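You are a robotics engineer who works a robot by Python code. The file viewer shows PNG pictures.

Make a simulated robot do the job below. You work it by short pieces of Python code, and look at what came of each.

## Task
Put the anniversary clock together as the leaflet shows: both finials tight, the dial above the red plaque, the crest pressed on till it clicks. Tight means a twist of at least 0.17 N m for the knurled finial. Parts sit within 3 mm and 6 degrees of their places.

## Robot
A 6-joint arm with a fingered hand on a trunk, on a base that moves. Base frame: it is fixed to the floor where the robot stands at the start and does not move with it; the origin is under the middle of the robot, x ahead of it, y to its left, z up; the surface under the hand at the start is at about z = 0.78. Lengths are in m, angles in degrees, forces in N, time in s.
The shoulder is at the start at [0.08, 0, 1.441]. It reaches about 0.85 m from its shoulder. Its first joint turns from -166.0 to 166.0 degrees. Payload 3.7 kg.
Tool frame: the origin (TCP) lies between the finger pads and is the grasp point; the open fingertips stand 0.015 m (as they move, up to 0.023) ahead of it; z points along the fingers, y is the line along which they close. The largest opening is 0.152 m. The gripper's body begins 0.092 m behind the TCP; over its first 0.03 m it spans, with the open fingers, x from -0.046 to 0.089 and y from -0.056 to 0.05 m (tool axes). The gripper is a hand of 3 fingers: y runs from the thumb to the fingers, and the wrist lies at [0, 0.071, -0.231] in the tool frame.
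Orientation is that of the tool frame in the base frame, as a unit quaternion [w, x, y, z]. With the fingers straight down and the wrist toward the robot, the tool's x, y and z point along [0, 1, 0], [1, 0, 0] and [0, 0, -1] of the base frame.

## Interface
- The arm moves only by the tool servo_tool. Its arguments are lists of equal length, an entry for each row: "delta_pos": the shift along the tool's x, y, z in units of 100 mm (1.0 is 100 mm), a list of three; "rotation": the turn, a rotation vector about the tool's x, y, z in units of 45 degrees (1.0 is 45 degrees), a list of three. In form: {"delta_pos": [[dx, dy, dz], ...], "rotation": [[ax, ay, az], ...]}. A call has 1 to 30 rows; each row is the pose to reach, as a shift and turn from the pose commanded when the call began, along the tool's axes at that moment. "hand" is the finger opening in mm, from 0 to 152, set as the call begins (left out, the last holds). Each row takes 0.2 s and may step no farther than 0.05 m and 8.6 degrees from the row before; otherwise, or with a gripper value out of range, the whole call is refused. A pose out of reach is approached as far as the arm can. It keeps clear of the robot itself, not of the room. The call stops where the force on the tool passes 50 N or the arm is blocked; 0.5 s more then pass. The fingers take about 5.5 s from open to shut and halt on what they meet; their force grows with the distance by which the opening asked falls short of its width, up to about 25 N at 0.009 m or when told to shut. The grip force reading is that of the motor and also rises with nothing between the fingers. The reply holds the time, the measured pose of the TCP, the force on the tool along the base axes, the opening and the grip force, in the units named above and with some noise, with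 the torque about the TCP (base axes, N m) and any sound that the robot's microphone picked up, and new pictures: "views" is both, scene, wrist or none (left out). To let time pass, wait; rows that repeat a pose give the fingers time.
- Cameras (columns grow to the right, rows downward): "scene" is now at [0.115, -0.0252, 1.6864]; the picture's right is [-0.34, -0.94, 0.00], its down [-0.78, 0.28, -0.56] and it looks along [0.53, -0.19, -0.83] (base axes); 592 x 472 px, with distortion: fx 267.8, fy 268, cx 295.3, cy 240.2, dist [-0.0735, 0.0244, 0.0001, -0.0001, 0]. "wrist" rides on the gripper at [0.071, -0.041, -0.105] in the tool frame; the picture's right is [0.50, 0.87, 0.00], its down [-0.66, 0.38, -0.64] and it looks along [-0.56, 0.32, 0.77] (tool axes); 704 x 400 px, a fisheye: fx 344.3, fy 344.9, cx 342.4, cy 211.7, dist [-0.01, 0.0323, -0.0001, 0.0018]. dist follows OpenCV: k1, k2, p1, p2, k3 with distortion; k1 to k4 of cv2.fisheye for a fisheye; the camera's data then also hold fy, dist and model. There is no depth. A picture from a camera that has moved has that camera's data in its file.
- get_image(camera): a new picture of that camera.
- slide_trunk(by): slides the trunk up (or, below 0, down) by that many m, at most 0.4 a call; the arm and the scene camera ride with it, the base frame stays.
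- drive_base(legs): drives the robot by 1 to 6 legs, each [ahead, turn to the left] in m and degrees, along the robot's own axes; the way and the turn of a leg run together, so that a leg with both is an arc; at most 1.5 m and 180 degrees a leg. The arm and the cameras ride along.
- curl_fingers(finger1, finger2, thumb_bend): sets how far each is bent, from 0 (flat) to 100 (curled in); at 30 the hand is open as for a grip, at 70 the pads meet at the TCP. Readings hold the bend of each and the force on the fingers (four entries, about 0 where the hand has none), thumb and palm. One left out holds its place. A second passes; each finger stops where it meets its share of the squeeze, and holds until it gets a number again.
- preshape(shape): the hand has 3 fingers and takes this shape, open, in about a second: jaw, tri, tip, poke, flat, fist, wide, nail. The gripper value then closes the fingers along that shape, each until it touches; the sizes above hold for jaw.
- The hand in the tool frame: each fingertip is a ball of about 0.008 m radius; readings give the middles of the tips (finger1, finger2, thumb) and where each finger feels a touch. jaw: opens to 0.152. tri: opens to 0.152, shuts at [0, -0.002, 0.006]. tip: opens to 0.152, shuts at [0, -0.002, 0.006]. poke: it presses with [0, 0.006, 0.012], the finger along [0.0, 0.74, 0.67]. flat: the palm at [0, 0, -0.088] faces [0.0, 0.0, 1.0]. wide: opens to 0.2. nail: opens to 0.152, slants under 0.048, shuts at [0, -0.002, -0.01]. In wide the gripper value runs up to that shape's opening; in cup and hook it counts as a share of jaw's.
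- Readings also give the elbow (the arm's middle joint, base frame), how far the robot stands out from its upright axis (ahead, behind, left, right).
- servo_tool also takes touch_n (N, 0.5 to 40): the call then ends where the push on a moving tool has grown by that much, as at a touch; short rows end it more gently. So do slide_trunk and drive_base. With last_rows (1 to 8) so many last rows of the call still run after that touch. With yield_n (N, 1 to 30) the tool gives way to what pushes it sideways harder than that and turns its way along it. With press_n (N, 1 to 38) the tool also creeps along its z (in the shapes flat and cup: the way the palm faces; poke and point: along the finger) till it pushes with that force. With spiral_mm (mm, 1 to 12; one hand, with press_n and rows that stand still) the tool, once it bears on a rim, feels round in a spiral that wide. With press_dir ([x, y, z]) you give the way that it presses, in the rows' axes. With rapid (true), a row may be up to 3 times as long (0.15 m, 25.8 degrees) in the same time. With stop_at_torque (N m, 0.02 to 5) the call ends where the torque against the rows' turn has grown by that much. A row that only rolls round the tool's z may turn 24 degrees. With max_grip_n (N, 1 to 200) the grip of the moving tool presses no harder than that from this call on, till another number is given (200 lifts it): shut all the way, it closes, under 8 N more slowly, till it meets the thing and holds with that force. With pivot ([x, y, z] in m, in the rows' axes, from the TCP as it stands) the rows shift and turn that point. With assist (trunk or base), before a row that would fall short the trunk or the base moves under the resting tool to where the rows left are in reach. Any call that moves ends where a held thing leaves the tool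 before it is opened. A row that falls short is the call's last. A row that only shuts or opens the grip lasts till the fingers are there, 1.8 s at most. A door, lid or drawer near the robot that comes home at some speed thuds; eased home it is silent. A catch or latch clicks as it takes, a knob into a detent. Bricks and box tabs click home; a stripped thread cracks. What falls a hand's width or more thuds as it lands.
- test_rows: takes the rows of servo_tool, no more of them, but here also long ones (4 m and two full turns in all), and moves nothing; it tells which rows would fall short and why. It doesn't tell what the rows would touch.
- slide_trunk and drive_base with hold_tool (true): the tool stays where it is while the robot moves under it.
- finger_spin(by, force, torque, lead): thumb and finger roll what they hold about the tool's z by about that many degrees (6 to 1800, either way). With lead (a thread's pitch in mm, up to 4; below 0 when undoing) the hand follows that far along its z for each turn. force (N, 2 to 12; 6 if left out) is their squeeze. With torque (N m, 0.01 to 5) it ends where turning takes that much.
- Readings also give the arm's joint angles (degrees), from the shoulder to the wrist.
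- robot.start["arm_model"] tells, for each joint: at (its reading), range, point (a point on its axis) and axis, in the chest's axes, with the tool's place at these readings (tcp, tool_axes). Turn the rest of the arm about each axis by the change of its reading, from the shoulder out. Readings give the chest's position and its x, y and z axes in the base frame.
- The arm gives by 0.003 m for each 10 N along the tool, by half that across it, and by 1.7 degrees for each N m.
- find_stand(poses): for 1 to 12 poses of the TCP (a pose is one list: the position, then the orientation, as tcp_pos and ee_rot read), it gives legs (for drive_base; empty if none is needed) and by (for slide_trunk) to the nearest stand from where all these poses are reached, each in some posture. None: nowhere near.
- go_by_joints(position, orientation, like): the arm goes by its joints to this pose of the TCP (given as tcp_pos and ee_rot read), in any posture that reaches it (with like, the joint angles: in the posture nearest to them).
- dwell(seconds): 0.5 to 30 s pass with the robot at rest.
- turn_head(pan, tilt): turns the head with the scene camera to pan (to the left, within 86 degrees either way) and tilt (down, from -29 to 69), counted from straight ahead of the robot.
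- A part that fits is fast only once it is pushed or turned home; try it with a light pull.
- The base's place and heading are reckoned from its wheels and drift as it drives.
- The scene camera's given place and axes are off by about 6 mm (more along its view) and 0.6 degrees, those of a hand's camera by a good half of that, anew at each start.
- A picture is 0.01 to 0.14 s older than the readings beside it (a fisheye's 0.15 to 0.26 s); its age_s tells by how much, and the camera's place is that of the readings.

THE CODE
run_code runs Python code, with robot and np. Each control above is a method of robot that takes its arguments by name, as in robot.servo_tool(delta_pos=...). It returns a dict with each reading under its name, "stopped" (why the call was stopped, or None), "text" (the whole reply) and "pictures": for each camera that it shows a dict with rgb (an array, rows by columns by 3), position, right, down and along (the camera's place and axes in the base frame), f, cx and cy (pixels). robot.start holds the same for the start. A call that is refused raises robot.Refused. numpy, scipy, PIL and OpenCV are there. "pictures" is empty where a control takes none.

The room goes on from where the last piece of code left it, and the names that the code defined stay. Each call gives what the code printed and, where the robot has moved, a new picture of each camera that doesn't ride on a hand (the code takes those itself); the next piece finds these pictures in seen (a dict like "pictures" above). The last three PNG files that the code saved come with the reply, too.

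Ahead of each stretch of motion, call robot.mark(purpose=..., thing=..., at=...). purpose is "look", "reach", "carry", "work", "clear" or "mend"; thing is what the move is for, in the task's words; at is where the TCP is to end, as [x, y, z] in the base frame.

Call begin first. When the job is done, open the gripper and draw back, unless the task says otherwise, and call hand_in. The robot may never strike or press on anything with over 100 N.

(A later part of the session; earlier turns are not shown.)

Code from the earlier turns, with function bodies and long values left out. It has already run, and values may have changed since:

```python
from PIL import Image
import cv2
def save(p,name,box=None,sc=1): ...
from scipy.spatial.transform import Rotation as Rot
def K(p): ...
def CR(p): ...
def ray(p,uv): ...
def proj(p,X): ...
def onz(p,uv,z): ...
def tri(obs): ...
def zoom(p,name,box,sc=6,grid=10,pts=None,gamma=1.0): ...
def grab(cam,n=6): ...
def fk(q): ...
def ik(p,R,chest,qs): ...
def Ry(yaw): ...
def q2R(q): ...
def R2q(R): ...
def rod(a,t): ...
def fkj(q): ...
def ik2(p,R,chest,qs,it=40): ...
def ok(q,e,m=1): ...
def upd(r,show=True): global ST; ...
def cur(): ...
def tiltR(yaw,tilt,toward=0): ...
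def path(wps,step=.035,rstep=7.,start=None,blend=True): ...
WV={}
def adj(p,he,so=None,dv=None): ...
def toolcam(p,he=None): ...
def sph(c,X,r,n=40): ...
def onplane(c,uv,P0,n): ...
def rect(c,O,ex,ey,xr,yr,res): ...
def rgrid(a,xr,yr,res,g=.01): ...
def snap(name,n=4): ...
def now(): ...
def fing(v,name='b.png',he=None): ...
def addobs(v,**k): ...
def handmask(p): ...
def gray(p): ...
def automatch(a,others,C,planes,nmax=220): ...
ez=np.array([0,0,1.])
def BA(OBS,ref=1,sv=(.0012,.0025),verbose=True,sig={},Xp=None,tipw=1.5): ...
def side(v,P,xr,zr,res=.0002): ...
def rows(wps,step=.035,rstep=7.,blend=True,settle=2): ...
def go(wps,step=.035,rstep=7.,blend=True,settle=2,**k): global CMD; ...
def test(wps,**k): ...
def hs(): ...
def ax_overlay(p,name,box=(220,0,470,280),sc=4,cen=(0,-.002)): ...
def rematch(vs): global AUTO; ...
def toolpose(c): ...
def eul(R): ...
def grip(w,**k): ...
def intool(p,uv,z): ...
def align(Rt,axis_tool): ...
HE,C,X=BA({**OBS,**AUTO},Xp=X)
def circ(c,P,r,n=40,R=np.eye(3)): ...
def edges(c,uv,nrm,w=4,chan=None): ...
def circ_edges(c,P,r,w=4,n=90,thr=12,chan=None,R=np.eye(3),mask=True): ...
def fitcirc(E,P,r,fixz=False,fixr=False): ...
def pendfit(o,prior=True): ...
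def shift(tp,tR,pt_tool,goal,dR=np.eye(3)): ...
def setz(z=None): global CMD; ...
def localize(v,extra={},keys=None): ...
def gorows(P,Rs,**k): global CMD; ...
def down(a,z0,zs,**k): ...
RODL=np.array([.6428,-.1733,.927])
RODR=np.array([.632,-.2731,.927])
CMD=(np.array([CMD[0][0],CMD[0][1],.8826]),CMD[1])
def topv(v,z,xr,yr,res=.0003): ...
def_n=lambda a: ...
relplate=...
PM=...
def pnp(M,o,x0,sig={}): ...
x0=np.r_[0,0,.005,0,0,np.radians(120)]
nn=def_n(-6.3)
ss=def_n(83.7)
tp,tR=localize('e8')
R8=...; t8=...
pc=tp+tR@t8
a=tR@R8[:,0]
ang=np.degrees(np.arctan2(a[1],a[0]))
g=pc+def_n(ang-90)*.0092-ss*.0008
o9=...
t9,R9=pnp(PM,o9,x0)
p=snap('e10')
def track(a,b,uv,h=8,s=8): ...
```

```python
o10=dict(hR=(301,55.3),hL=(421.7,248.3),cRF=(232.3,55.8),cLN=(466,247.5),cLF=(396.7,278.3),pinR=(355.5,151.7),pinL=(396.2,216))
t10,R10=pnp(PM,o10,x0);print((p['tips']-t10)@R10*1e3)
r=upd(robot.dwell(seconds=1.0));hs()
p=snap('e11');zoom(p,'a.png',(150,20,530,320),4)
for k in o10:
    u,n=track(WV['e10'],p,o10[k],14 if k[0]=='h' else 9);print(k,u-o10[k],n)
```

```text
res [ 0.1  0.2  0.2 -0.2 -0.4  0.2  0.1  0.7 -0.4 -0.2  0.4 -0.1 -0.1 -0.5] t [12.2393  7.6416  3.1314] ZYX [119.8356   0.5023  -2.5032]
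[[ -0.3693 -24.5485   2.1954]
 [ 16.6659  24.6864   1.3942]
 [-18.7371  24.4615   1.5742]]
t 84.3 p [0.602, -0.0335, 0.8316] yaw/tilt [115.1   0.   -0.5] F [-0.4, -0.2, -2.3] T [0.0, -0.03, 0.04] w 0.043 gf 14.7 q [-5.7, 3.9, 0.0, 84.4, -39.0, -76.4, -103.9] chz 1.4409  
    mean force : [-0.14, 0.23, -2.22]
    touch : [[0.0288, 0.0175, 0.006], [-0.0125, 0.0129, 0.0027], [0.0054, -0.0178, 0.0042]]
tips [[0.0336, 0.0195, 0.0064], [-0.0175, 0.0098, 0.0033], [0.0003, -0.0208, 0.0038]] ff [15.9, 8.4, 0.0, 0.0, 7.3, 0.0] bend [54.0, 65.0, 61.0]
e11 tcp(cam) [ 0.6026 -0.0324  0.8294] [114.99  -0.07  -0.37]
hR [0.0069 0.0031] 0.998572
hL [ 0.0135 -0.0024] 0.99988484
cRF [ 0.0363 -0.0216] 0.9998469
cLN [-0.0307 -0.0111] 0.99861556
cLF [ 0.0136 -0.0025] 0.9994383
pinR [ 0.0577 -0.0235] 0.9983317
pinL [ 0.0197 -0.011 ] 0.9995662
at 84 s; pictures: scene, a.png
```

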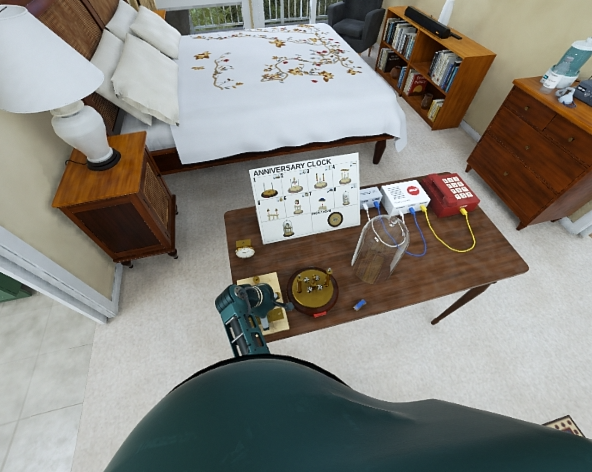

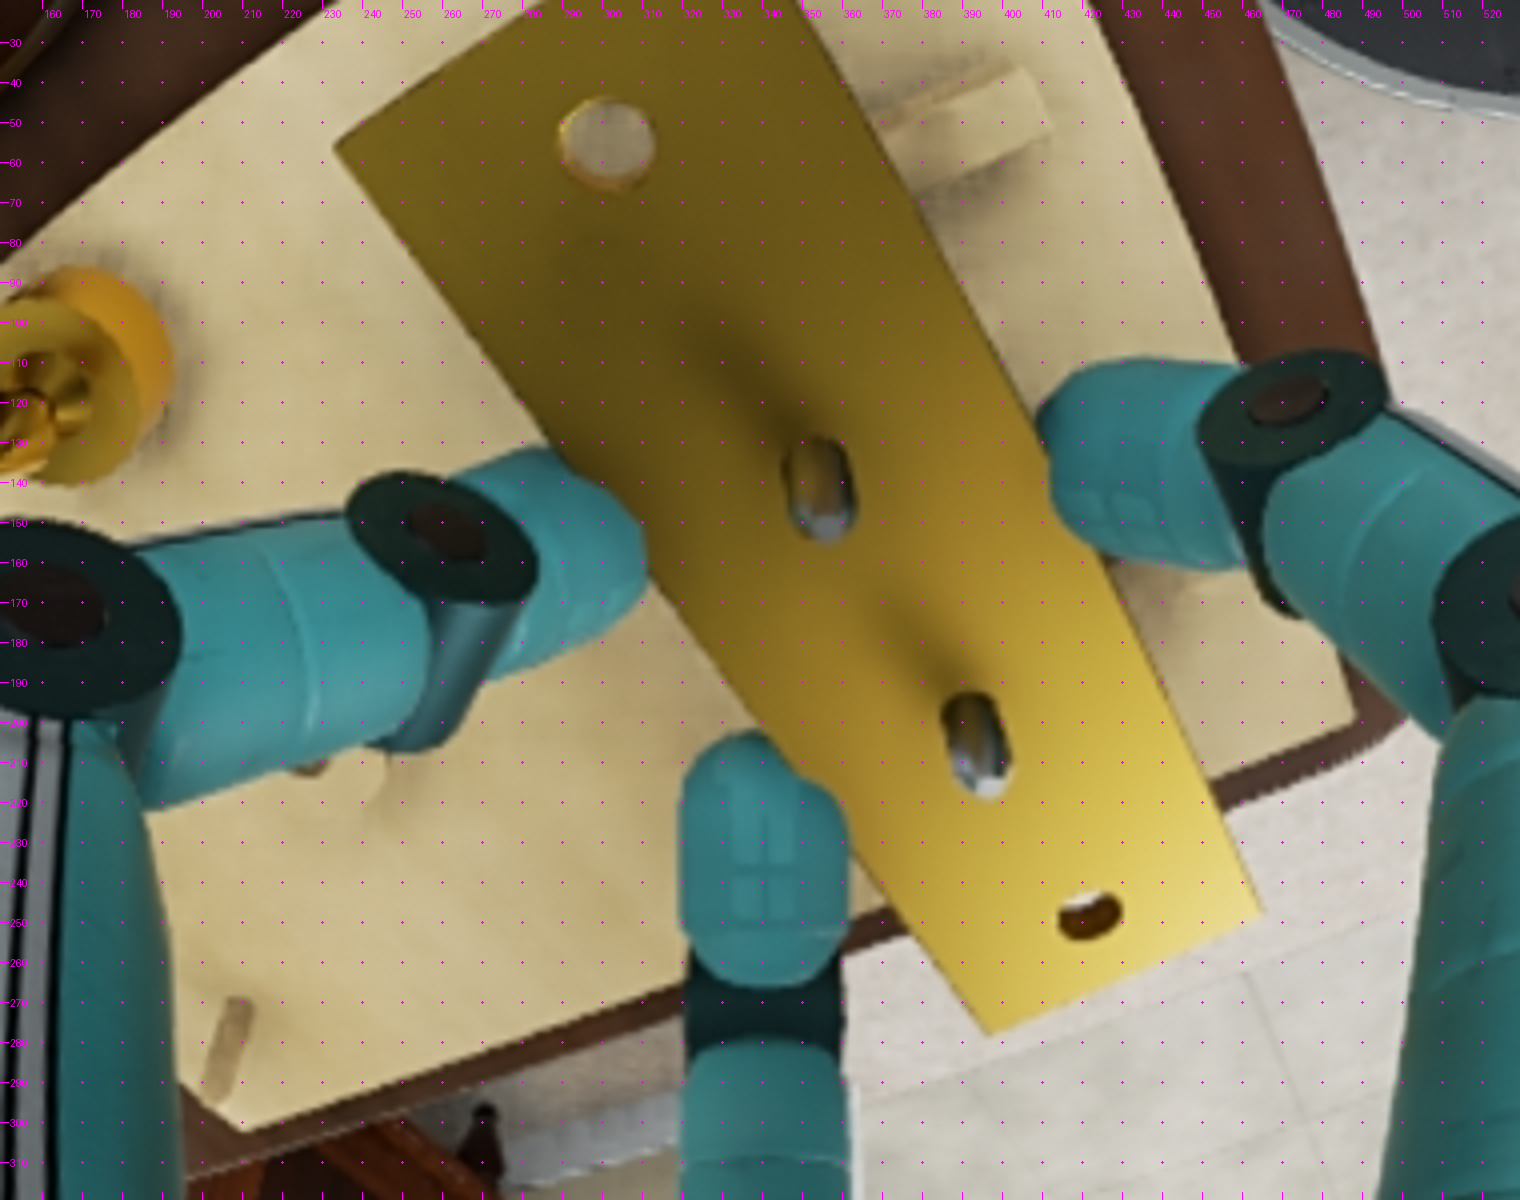

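```python
sv_=(RODL-RODR)/np.linalg.norm(RODL-RODR);nv_=np.cross(-ez,sv_);RW=np.c_[sv_,nv_,-ez];CEN=(RODL+RODR)/2
Rg=RW@R10.T;g=np.array([*CEN[:2],.9395])-Rg@t10;print(g,eul(Rg))
W=[(CMD[0]+[0,-.002,.07],None),((.615,-.08,.965),None),((.645,-.19,.972),Rg),(g+[0,0,.018],None),(g,None)]
if test(W):
    r=go(W,step=.02,settle=3);hs()
    p=snap('e12');zoom(p,'a.png',(150,20,530,320),4);tp,tR=localize('e12')
    for k in o10:
        u,n=track(WV['e10'],p,o10[k],14 if k[0]=='h' else 9);print(k,u-o10[k],n)
    c=C['e12'];zoom(c,'b.png',(265,20,345,90),12,pts=circ(c,RODR,.0021,12));zoom(c,'c.png',(380,205,475,290),11,pts=circ(c,RODL,.0021,12))
```

```text
[ 0.6518 -0.2253  0.942 ] [113.68   2.54  -0.23]
every row is in reach
t 88.6 p [0.651, -0.2272, 0.9432] yaw/tilt [113.9   2.5  -0.8] F [-0.4, -0.9, -2.6] T [0.0, -0.03, 0.0] w 0.043 gf 14.0 q [22.8, 20.1, 0.0, 86.5, -28.3, -78.4, -138.9] chz 1.4409  
    mean force : [0.0, -0.04, -2.91]
    touch : [[0.0287, 0.0174, 0.0057], [-0.0131, 0.0129, 0.0028], [0.0054, -0.0174, 0.0043]]
    joints allow a turn about the tool's z of : [80.0, -30.0]
  cmd [ 0.6518 -0.2253  0.942 ] read-cmd [-0.8025 -1.9263  1.1967] cam-cmd [ 0.4223 -1.9519  1.0504]
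tips [[0.0336, 0.0195, 0.0064], [-0.0175, 0.0098, 0.0033], [0.0, -0.0213, 0.0028]] ff [15.8, 8.5, 0.1, 0.0, 7.2, 0.0] bend [54.0, 65.0, 61.0]
e12 tcp(cam) [ 0.6522 -0.2272  0.9431] [113.81   2.48  -0.74]
e12 n 94 med 0.056 corr [-0.7436  1.2879 -0.6788] sd [0.0871 0.0714 0.0701] tcp [ 0.6511 -0.2256  0.9424] [113.92   2.61  -0.6 ] tcp-cmd [-0.6846 -0.3198  0.4258]
hR [ 39.9389 -11.0104] 0.09606061
hL [0.1791 0.026 ] 0.9866467
cRF [ 5.2053 -4.6968] 0.51885796
cLN [ 0.1096 -0.1382] 0.9717988
cLF [ 0.1102 -0.4072] 0.6807327
pinR [ 0.6617 -0.2102] 0.7449006
pinL [ 0.2032 -0.3249] 0.94043624
at 89 s; pictures: scene, a.png, b.png, c.png
```

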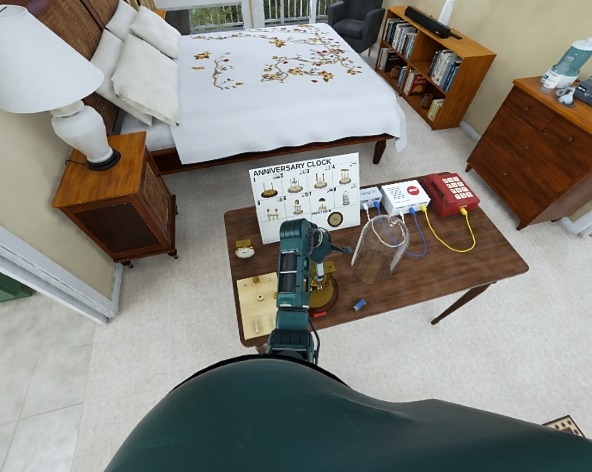

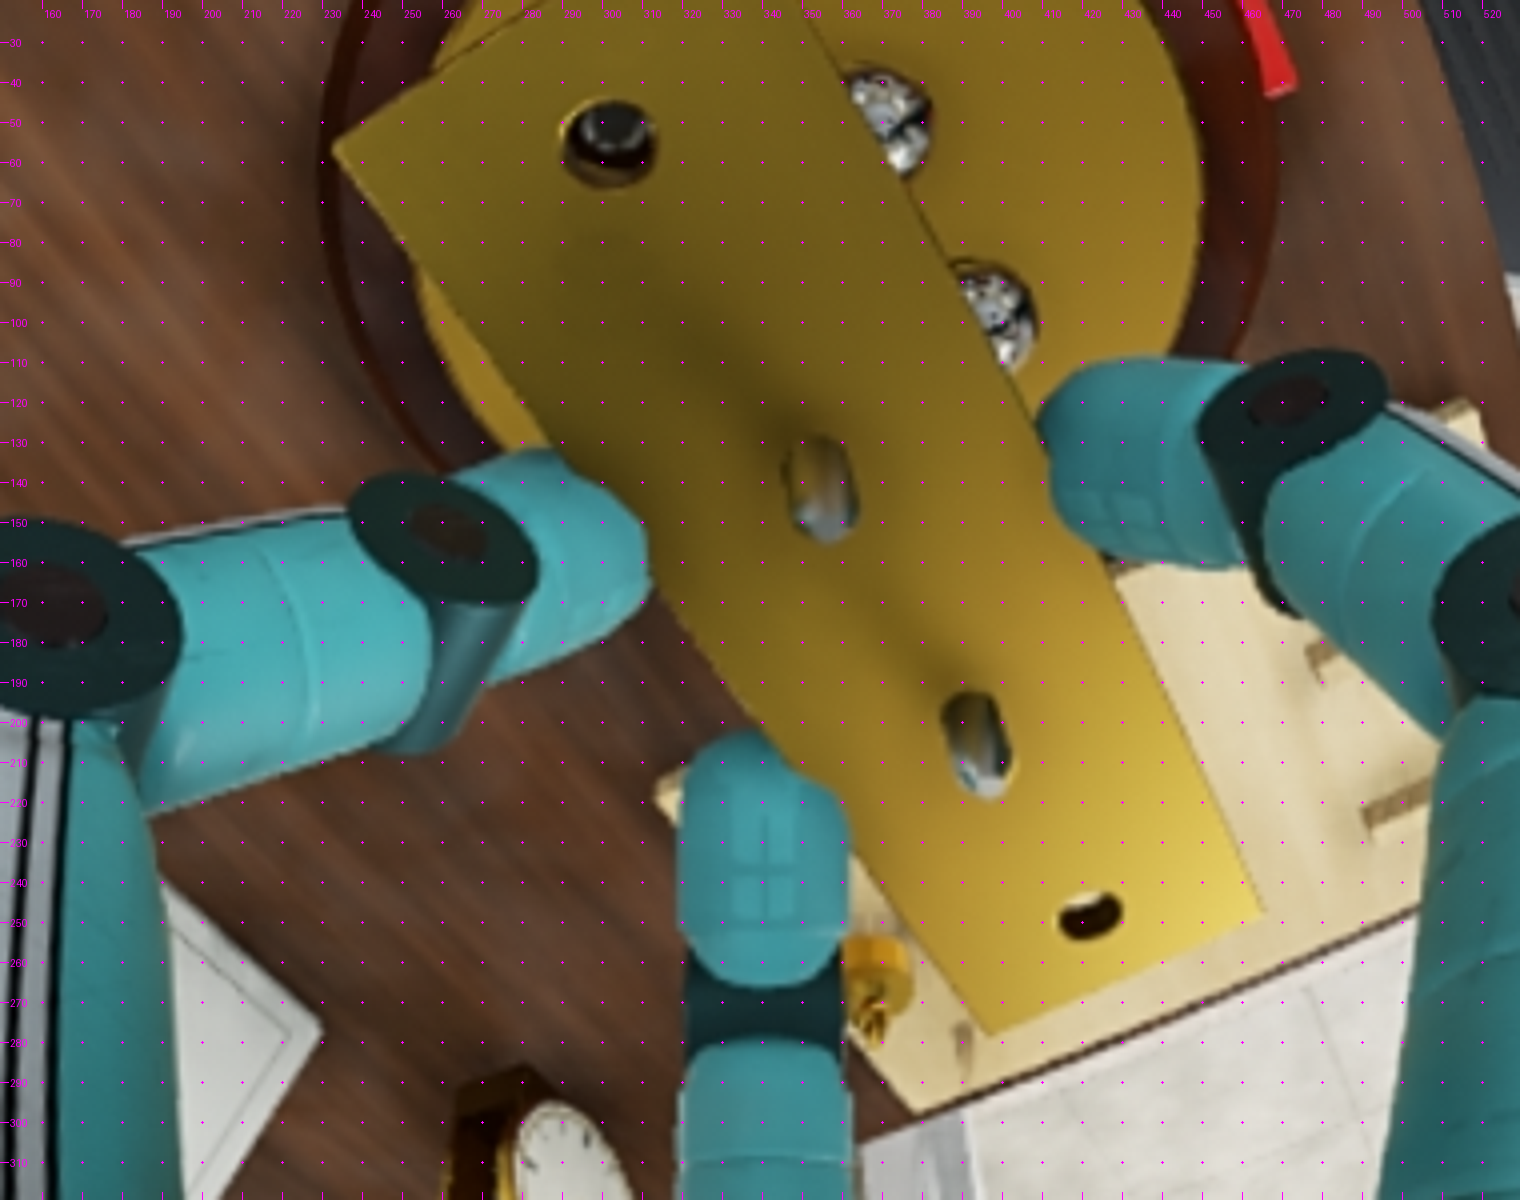

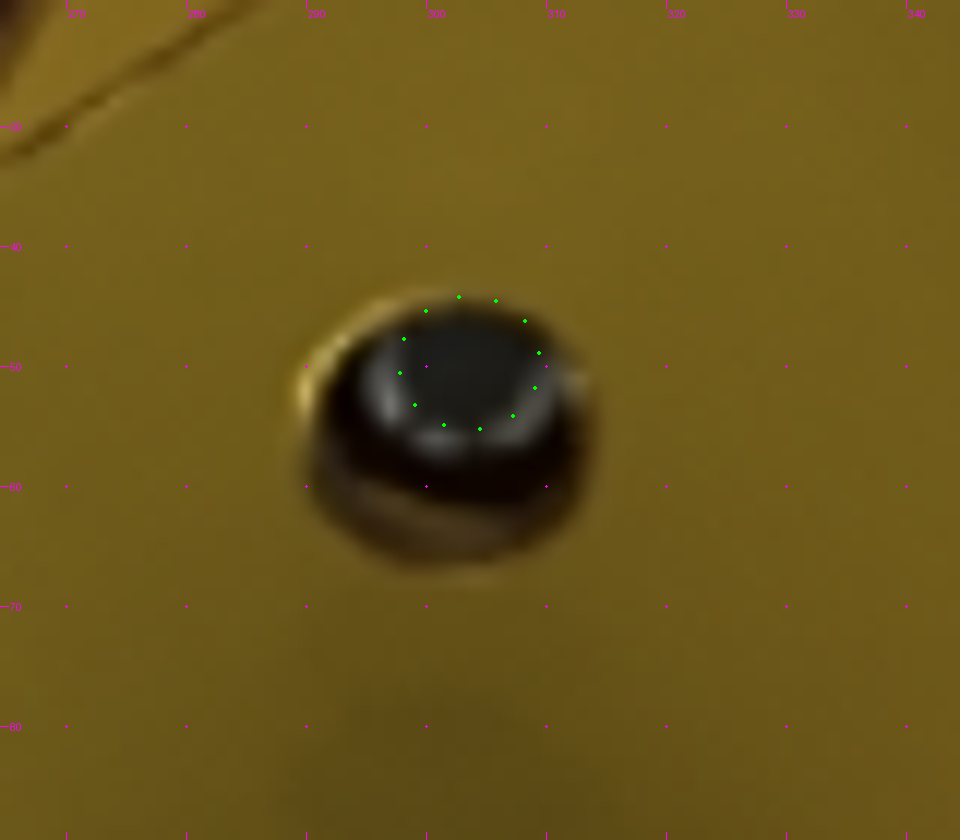

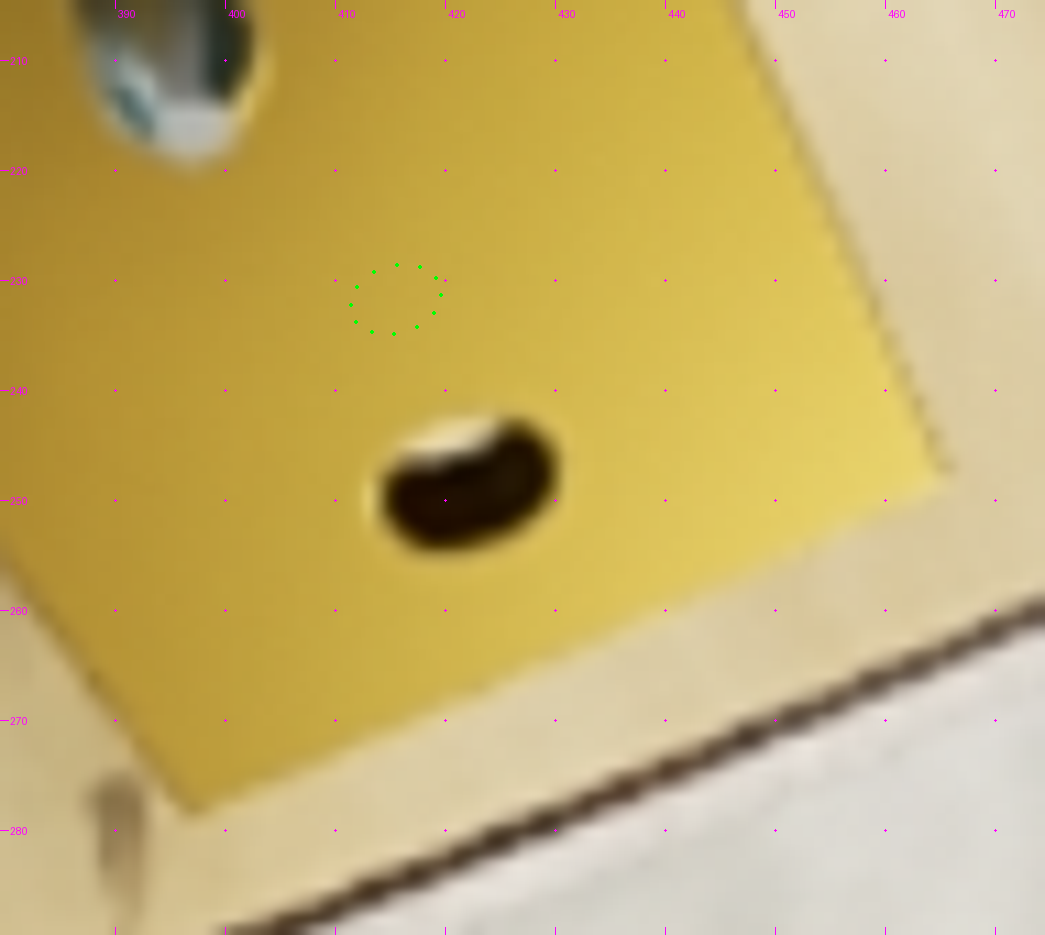

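```python
for k in('hR','hL'):print(k,tp+tR@(t10+R10@np.array(PM[k])))
dR=Rot.from_rotvec(Rot.from_matrix(RW@(tR@R10).T).as_rotvec()*.8).as_matrix()
a=shift(tp,tR,t10,(*(CEN[:2]-[.0002,0]),.927),dR)
r=down(a,.927,[.937,.935,.933,.931,.929,.926,.922,.918,.916,.914,.912,.910,.908],touch_n=5);hs()
p=snap('e13');zoom(p,'a.png',(150,20,530,320),4);tp,tR=localize('e13');print(tp+tR@t10)
```

```text
hR [ 0.6315 -0.2735  0.9403]
hL [ 0.6419 -0.1737  0.9396]
t 91.0 p [0.655, -0.2268, 0.9237] yaw/tilt [113.4   2.5  -0.3] F [-0.3, -0.7, -2.6] T [0.0, -0.01, 0.03] w 0.043 gf 13.9 q [22.9, 20.0, 0.0, 82.7, -28.4, -75.1, -136.5] chz 1.4409 STOP stopped in row 10: the force on the tool changed by as much as was asked; the commanded pose now lies on the row's line, as far along as the tool got
    touch : [[0.0291, 0.0168, 0.0057], [-0.0123, 0.0128, 0.0033], [0.005, -0.0185, 0.004]]
    joints allow a turn about the tool's z of : [120.0, -30.0]
    stopped in row 10 : the force on the tool changed by as much as was asked; the commanded pose now lies on the row's line, as far along as the tool got
cmd z 0.9235279187769369
tips [[0.0343, 0.0192, 0.0061], [-0.0169, 0.0097, 0.0023], [0.0, -0.0213, 0.0028]] ff [15.9, 8.4, 0.1, 0.1, 7.4, 0.0] bend [54.0, 65.0, 61.0]
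e13 tcp(cam) [ 0.6526 -0.2259  0.924 ] [113.3    2.36  -0.27]
e13 n 101 med 0.049 corr [ 0.2621 -0.0271 -0.7915] sd [0.0764 0.0646 0.0665] tcp [ 0.6527 -0.2256  0.9233] [113.42   2.38  -0.13] tcp-cmd [ 0.4427 -0.6163 -0.2252]
[ 0.6383 -0.2234  0.9208]
at 91 s; pictures: scene, a.png
```

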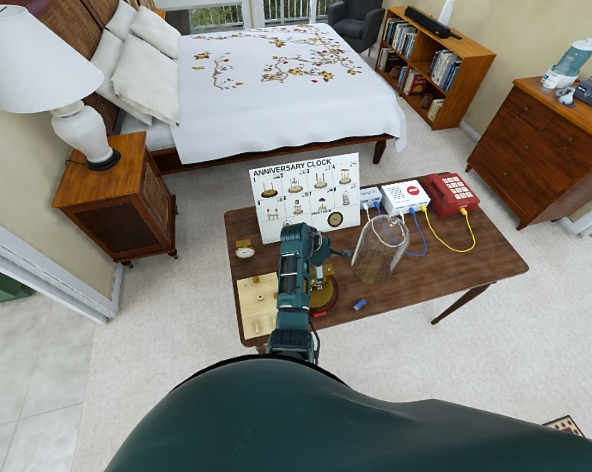

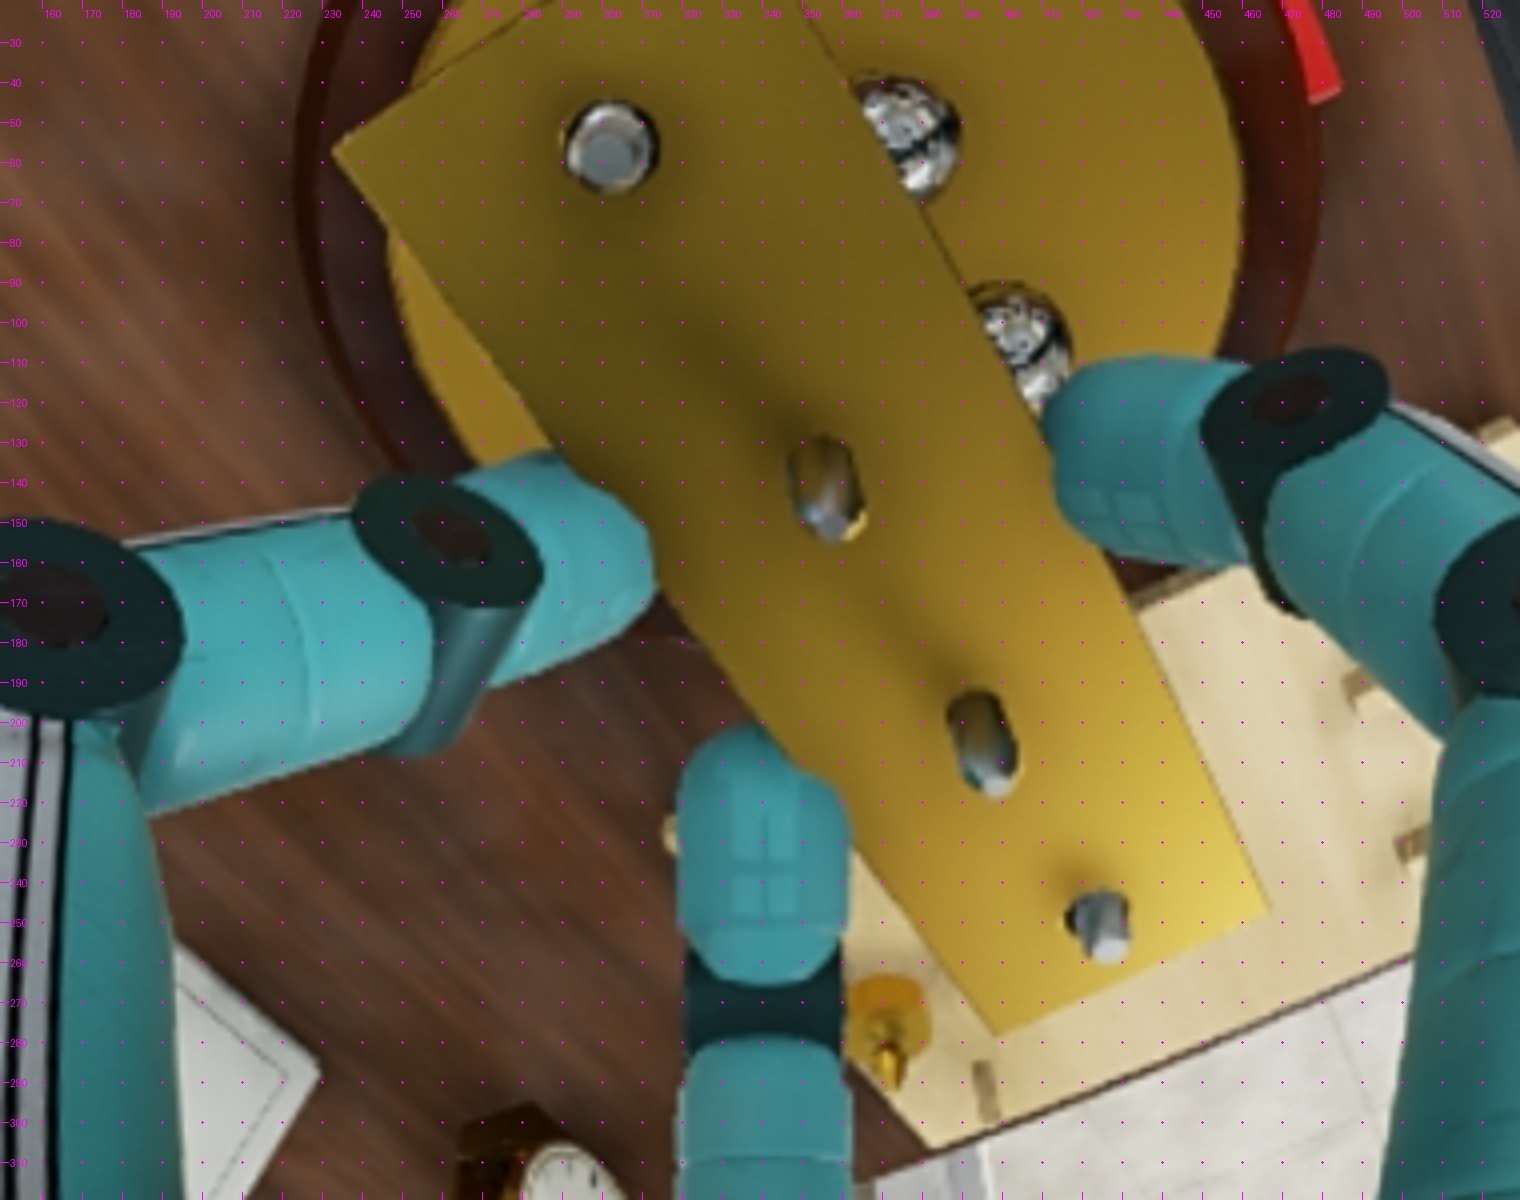

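```python
a=(CMD[0]+[-.0005,.0002,0],CMD[1])
r=down(a,.9208,[.919,.9172,.916,.915,.915,.915,.915]);hs()
p=snap('e14');zoom(p,'a.png',(150,20,530,320),4);tp,tR=localize('e14');print(tp+tR@t10)
```

```text
t 92.5 p [0.6535, -0.2269, 0.9184] yaw/tilt [113.4   2.5  -0.3] F [-0.2, -1.7, -1.6] T [-0.02, -0.02, 0.04] w 0.0432 gf 14.3 q [22.8, 19.8, 0.0, 81.7, -28.6, -74.2, -135.9] chz 1.4409  
    mean force : [-0.33, -1.41, -1.3]
    touch : [[0.0289, 0.0165, 0.0055], [-0.0124, 0.0133, 0.0031], [0.0049, -0.0183, 0.0034]]
    joints allow a turn about the tool's z of : [120.0, -30.0]
tips [[0.0343, 0.0192, 0.0061], [-0.0169, 0.0097, 0.0023], [0.0, -0.0213, 0.0028]] ff [16.1, 8.7, 0.0, 0.0, 6.9, 0.1] bend [54.0, 65.0, 61.0]
e14 tcp(cam) [ 0.6526 -0.2263  0.9183] [113.37   2.46  -0.21]
e14 n 95 med 0.05 corr [-0.5442  1.3191 -0.5093] sd [0.0567 0.0639 0.0697] tcp [ 0.652  -0.2249  0.9178] [113.43   2.42  -0.18] tcp-cmd [ 0.2487 -0.141   0.0834]
[ 0.6377 -0.2227  0.9153]
at 93 s; pictures: scene, a.png
```

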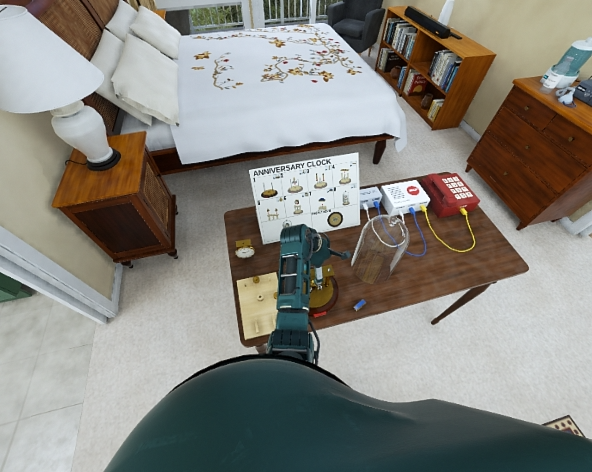

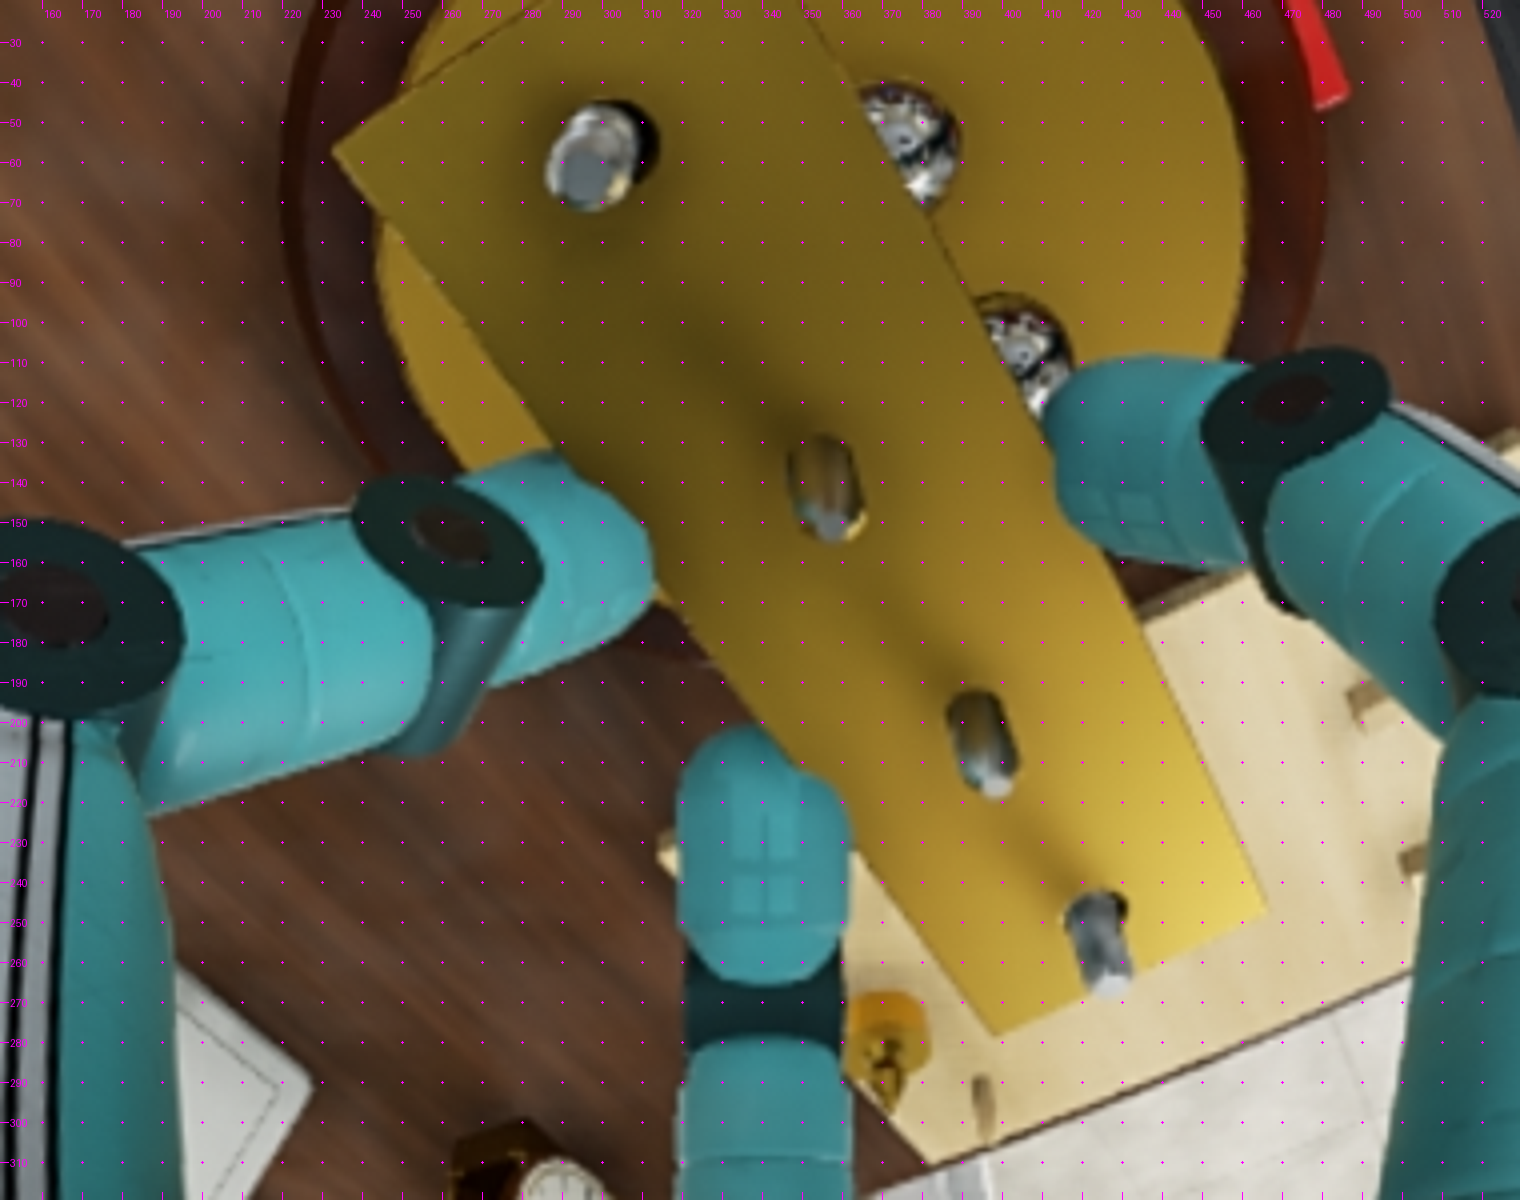

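```python
r=gorows([CMD[0]+[0,-.0005,-.0015]]*3,CMD[1])
robot.mark(purpose='clear',thing='plate',at=[.648,-.224,.96])
grip(72)
p=snap('e15');zoom(p,'a.png',(150,20,530,320),4);tp,tR=localize('e15')
localize('e10');localize('e9')
Image.fromarray(np.vstack([np.hstack([side(v,P,(-.025,.025),(.765,.83),.00015) for v in vs]) for P,vs in[((.6629,-.0977),('l0','p1','v2','v3')),((.7455,-.0437),('l0','d5','c5','c1'))]])).save('b.png')
Image.fromarray(np.vstack([np.hstack([side(v,P,(-.025,.025),(.765,.83),.00015) for v in vs]) for P,vs in[((.659,-.095),('e10','e9','e15','e12')),((.7418,-.041),('e12','e13','e14','e15'))]])).save('c.png')
```

```text
t 93.2 p [0.6537, -0.2262, 0.9195] yaw/tilt [113.4   2.5  -0.2] F [0.2, -0.8, 2.4] T [0.0, 0.06, 0.03] w 0.0432 gf 13.8 q [22.9, 20.0, 0.0, 81.3, -28.6, -74.0, -135.9] chz 1.441  
    mean force : [-0.59, -0.23, 2.17]
    touch : [[0.0297, 0.0164, 0.0054], [-0.0118, 0.0132, 0.0027], [0.0053, -0.018, 0.0037]]
    joints allow a turn about the tool's z of : [110.0, -30.0]
t 95.2 p [0.6537, -0.2263, 0.92] yaw/tilt [113.3   2.4  -0.3] F [-0.4, 0.2, -0.2] T [-0.02, 0.01, 0.0] w 0.0731 gf 0.0 q [22.9, 19.9, 0.0, 81.5, -28.6, -74.1, -135.9] chz 1.4409  
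    mean force : [-0.3, -0.19, 0.0]
    joints allow a turn about the tool's z of : [110.0, -30.0]
tips [[0.0379, 0.0221, 0.0059], [-0.039, 0.0233, 0.006], [0.0008, -0.0452, 0.0059]] ff [0.0, 0.1, 0.0, 0.0, 0.0, 0.0] bend [51.0, 51.0, 51.0]
e15 tcp(cam) [ 0.6527 -0.2266  0.9182] [113.36   2.43  -0.18]
e15 n 81 med 0.044 corr [-0.583   1.266  -0.7209] sd [0.0874 0.0682 0.0736] tcp [ 0.6522 -0.2252  0.9176] [113.41   2.39  -0.12] tcp-cmd [0.3711 0.0884 1.3467]
e10 n 99 med 0.042 corr [-2.1721  0.4254 -1.1078] sd [0.4397 0.1399 0.1867] tcp [ 0.6004 -0.0318  0.8285] [115.12  -0.09  -0.3 ] tcp-cmd [-51.4205 193.4647 -87.7104]
e9 n 81 med 0.039 corr [-0.8358  1.1874 -1.3171] sd [0.5084 0.1975 0.2982] tcp [ 0.6004 -0.0325  0.804 ] [114.69   0.15  -0.27] tcp-cmd [ -51.4127  192.7271 -112.1956]
at 95 s; pictures: scene, a.png, b.png, c.png
```

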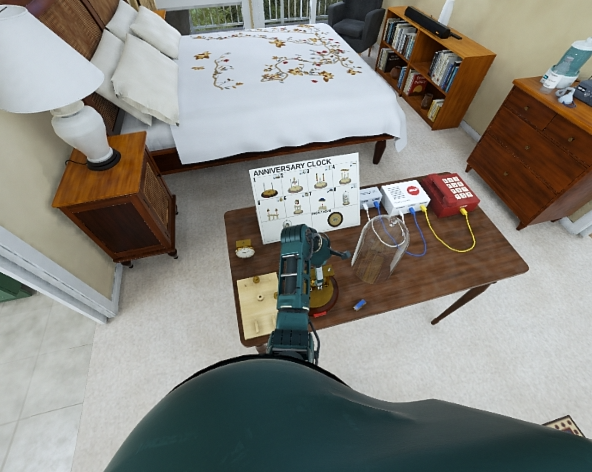

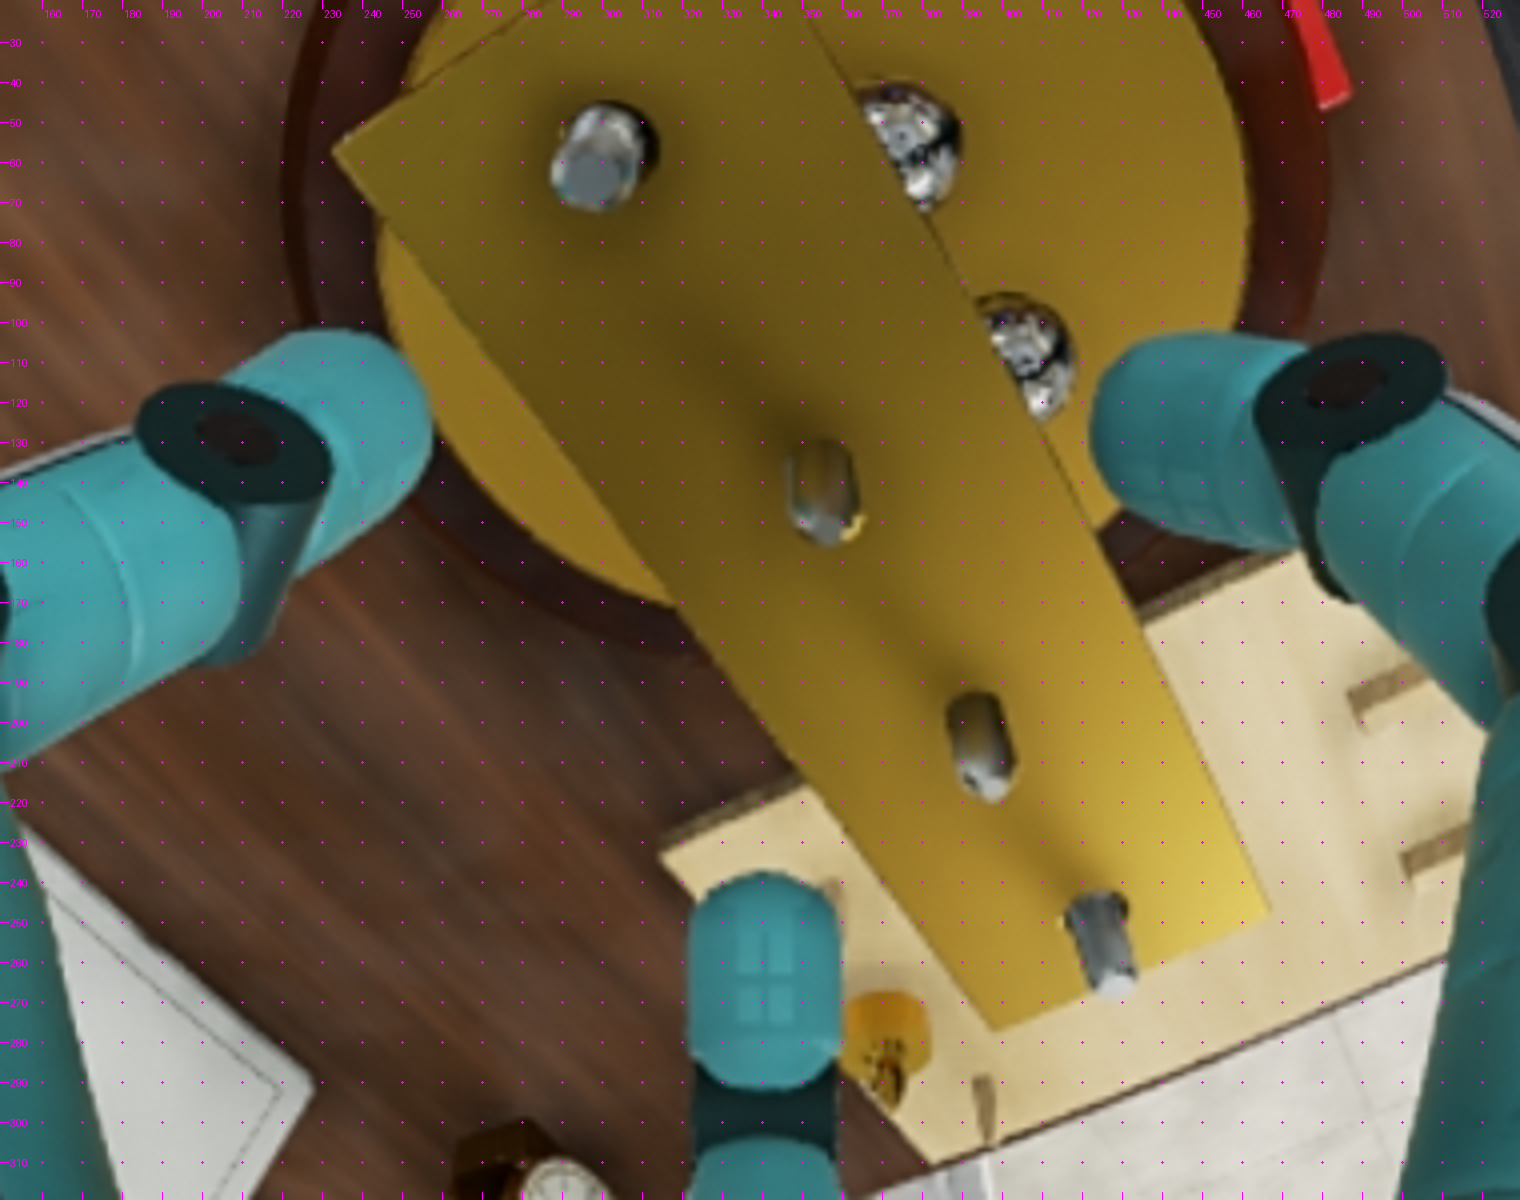

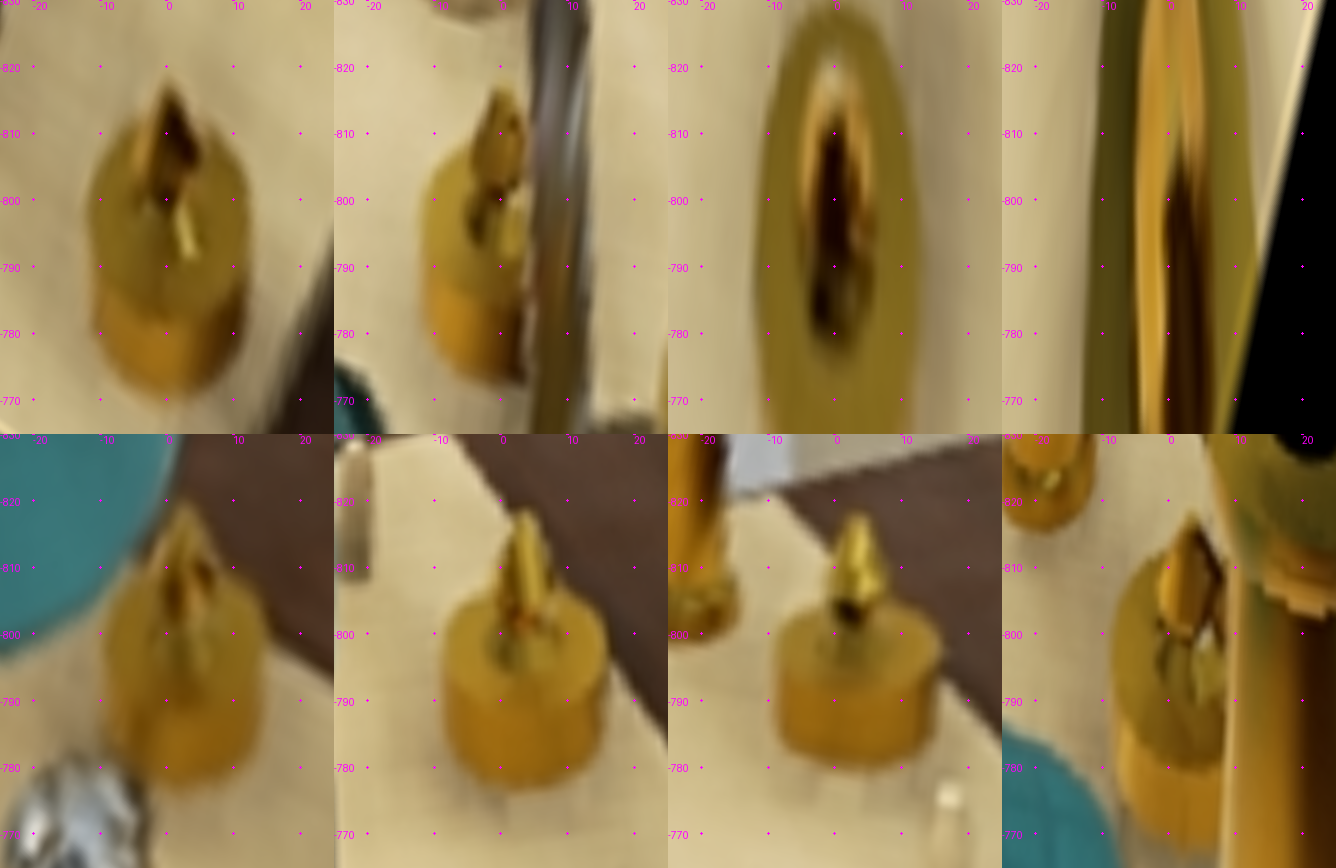

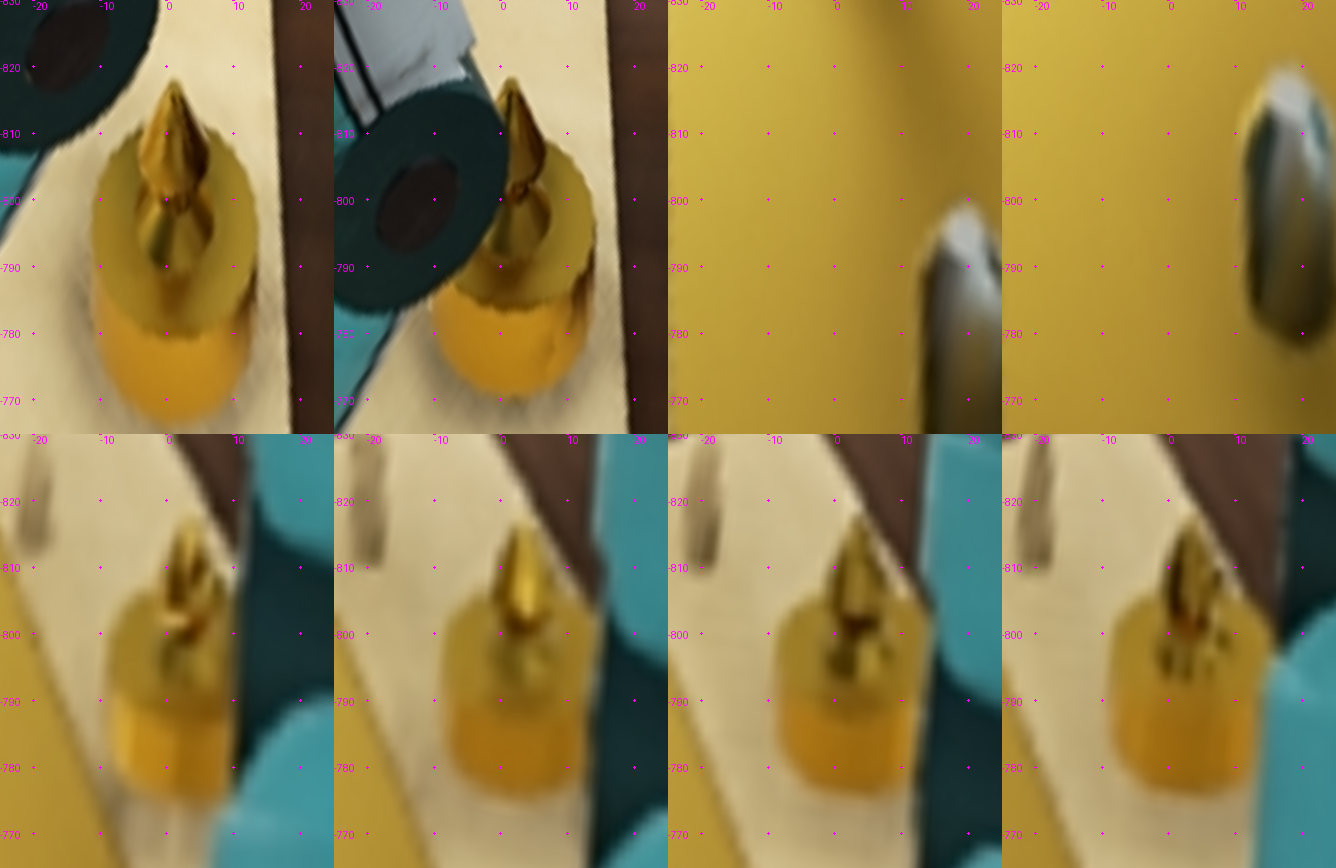

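```python
CMD=(CMD[0]+[.0002,0,.0005],CMD[1])
F1=np.array([.6592,-.0962,.7968])
robot.mark(purpose='reach',thing='finial',at=[.659,-.096,.803])
r=upd(robot.preshape(shape='tip'));hs()
W=[(CMD[0]+[-.003,0,.045],None),((.655,-.15,.965),122),((.659,-.096,.945),Ry(128))]
if test(W):
    r=go(W,step=.014,hand=44,settle=1);hs()
    p=snap('f1');save(p,'a.png',None,2);fing('f1','b.png');tp,tR=localize('f1')
```

```text
t 96.0 p [0.6536, -0.2263, 0.9199] yaw/tilt [113.3   2.4  -0.3] F [0.0, 0.1, -0.4] T [0.03, -0.01, 0.03] w 0.143 gf 0.0 q [22.9, 19.9, 0.0, 81.5, -28.6, -74.1, -135.9] chz 1.4409  
tips [[0.072, 0.0421, 0.0076], [-0.0713, 0.0408, 0.0073], [0.0004, -0.082, 0.0062]] ff [0.1, 0.0, 0.0, 0.0, 0.0, 0.1] bend [30.0, 31.0, 33.0]
every row is in reach
t 99.5 p [0.6596, -0.0966, 0.9457] yaw/tilt [128.   -0.   -0.1] F [0.1, -0.3, -0.1] T [-0.02, 0.04, -0.01] w 0.0438 gf 0.0 q [6.4, 12.1, 0.0, 98.8, -27.7, -81.5, -137.5] chz 1.4409  
    joints allow a turn about the tool's z of : [60.0, -30.0]
  cmd [ 0.659 -0.096  0.945] read-cmd [ 0.6 -0.6  0.7] cam-cmd [-1.476   0.0814  0.3317]
tips [[0.0263, 0.0149, 0.0056], [-0.0263, 0.0154, 0.0061], [-0.0002, -0.0315, 0.0059]] ff [0.0, 0.1, 0.0, 0.0, 0.0, 0.0] bend [59.0, 59.0, 59.0]
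f1 tcp(cam) [ 0.6575 -0.0959  0.9453] [127.84  -0.03   0.01]
f1 n 110 med 0.046 corr [ 0.6681  0.0912 -0.2788] sd [0.1041 0.0633 0.0882] tcp [ 0.6579 -0.0957  0.945 ] [128.     0.02   0.01] tcp-cmd [-1.0981  0.2561  0.0285]
at 100 s; pictures: scene, a.png, b.png
```

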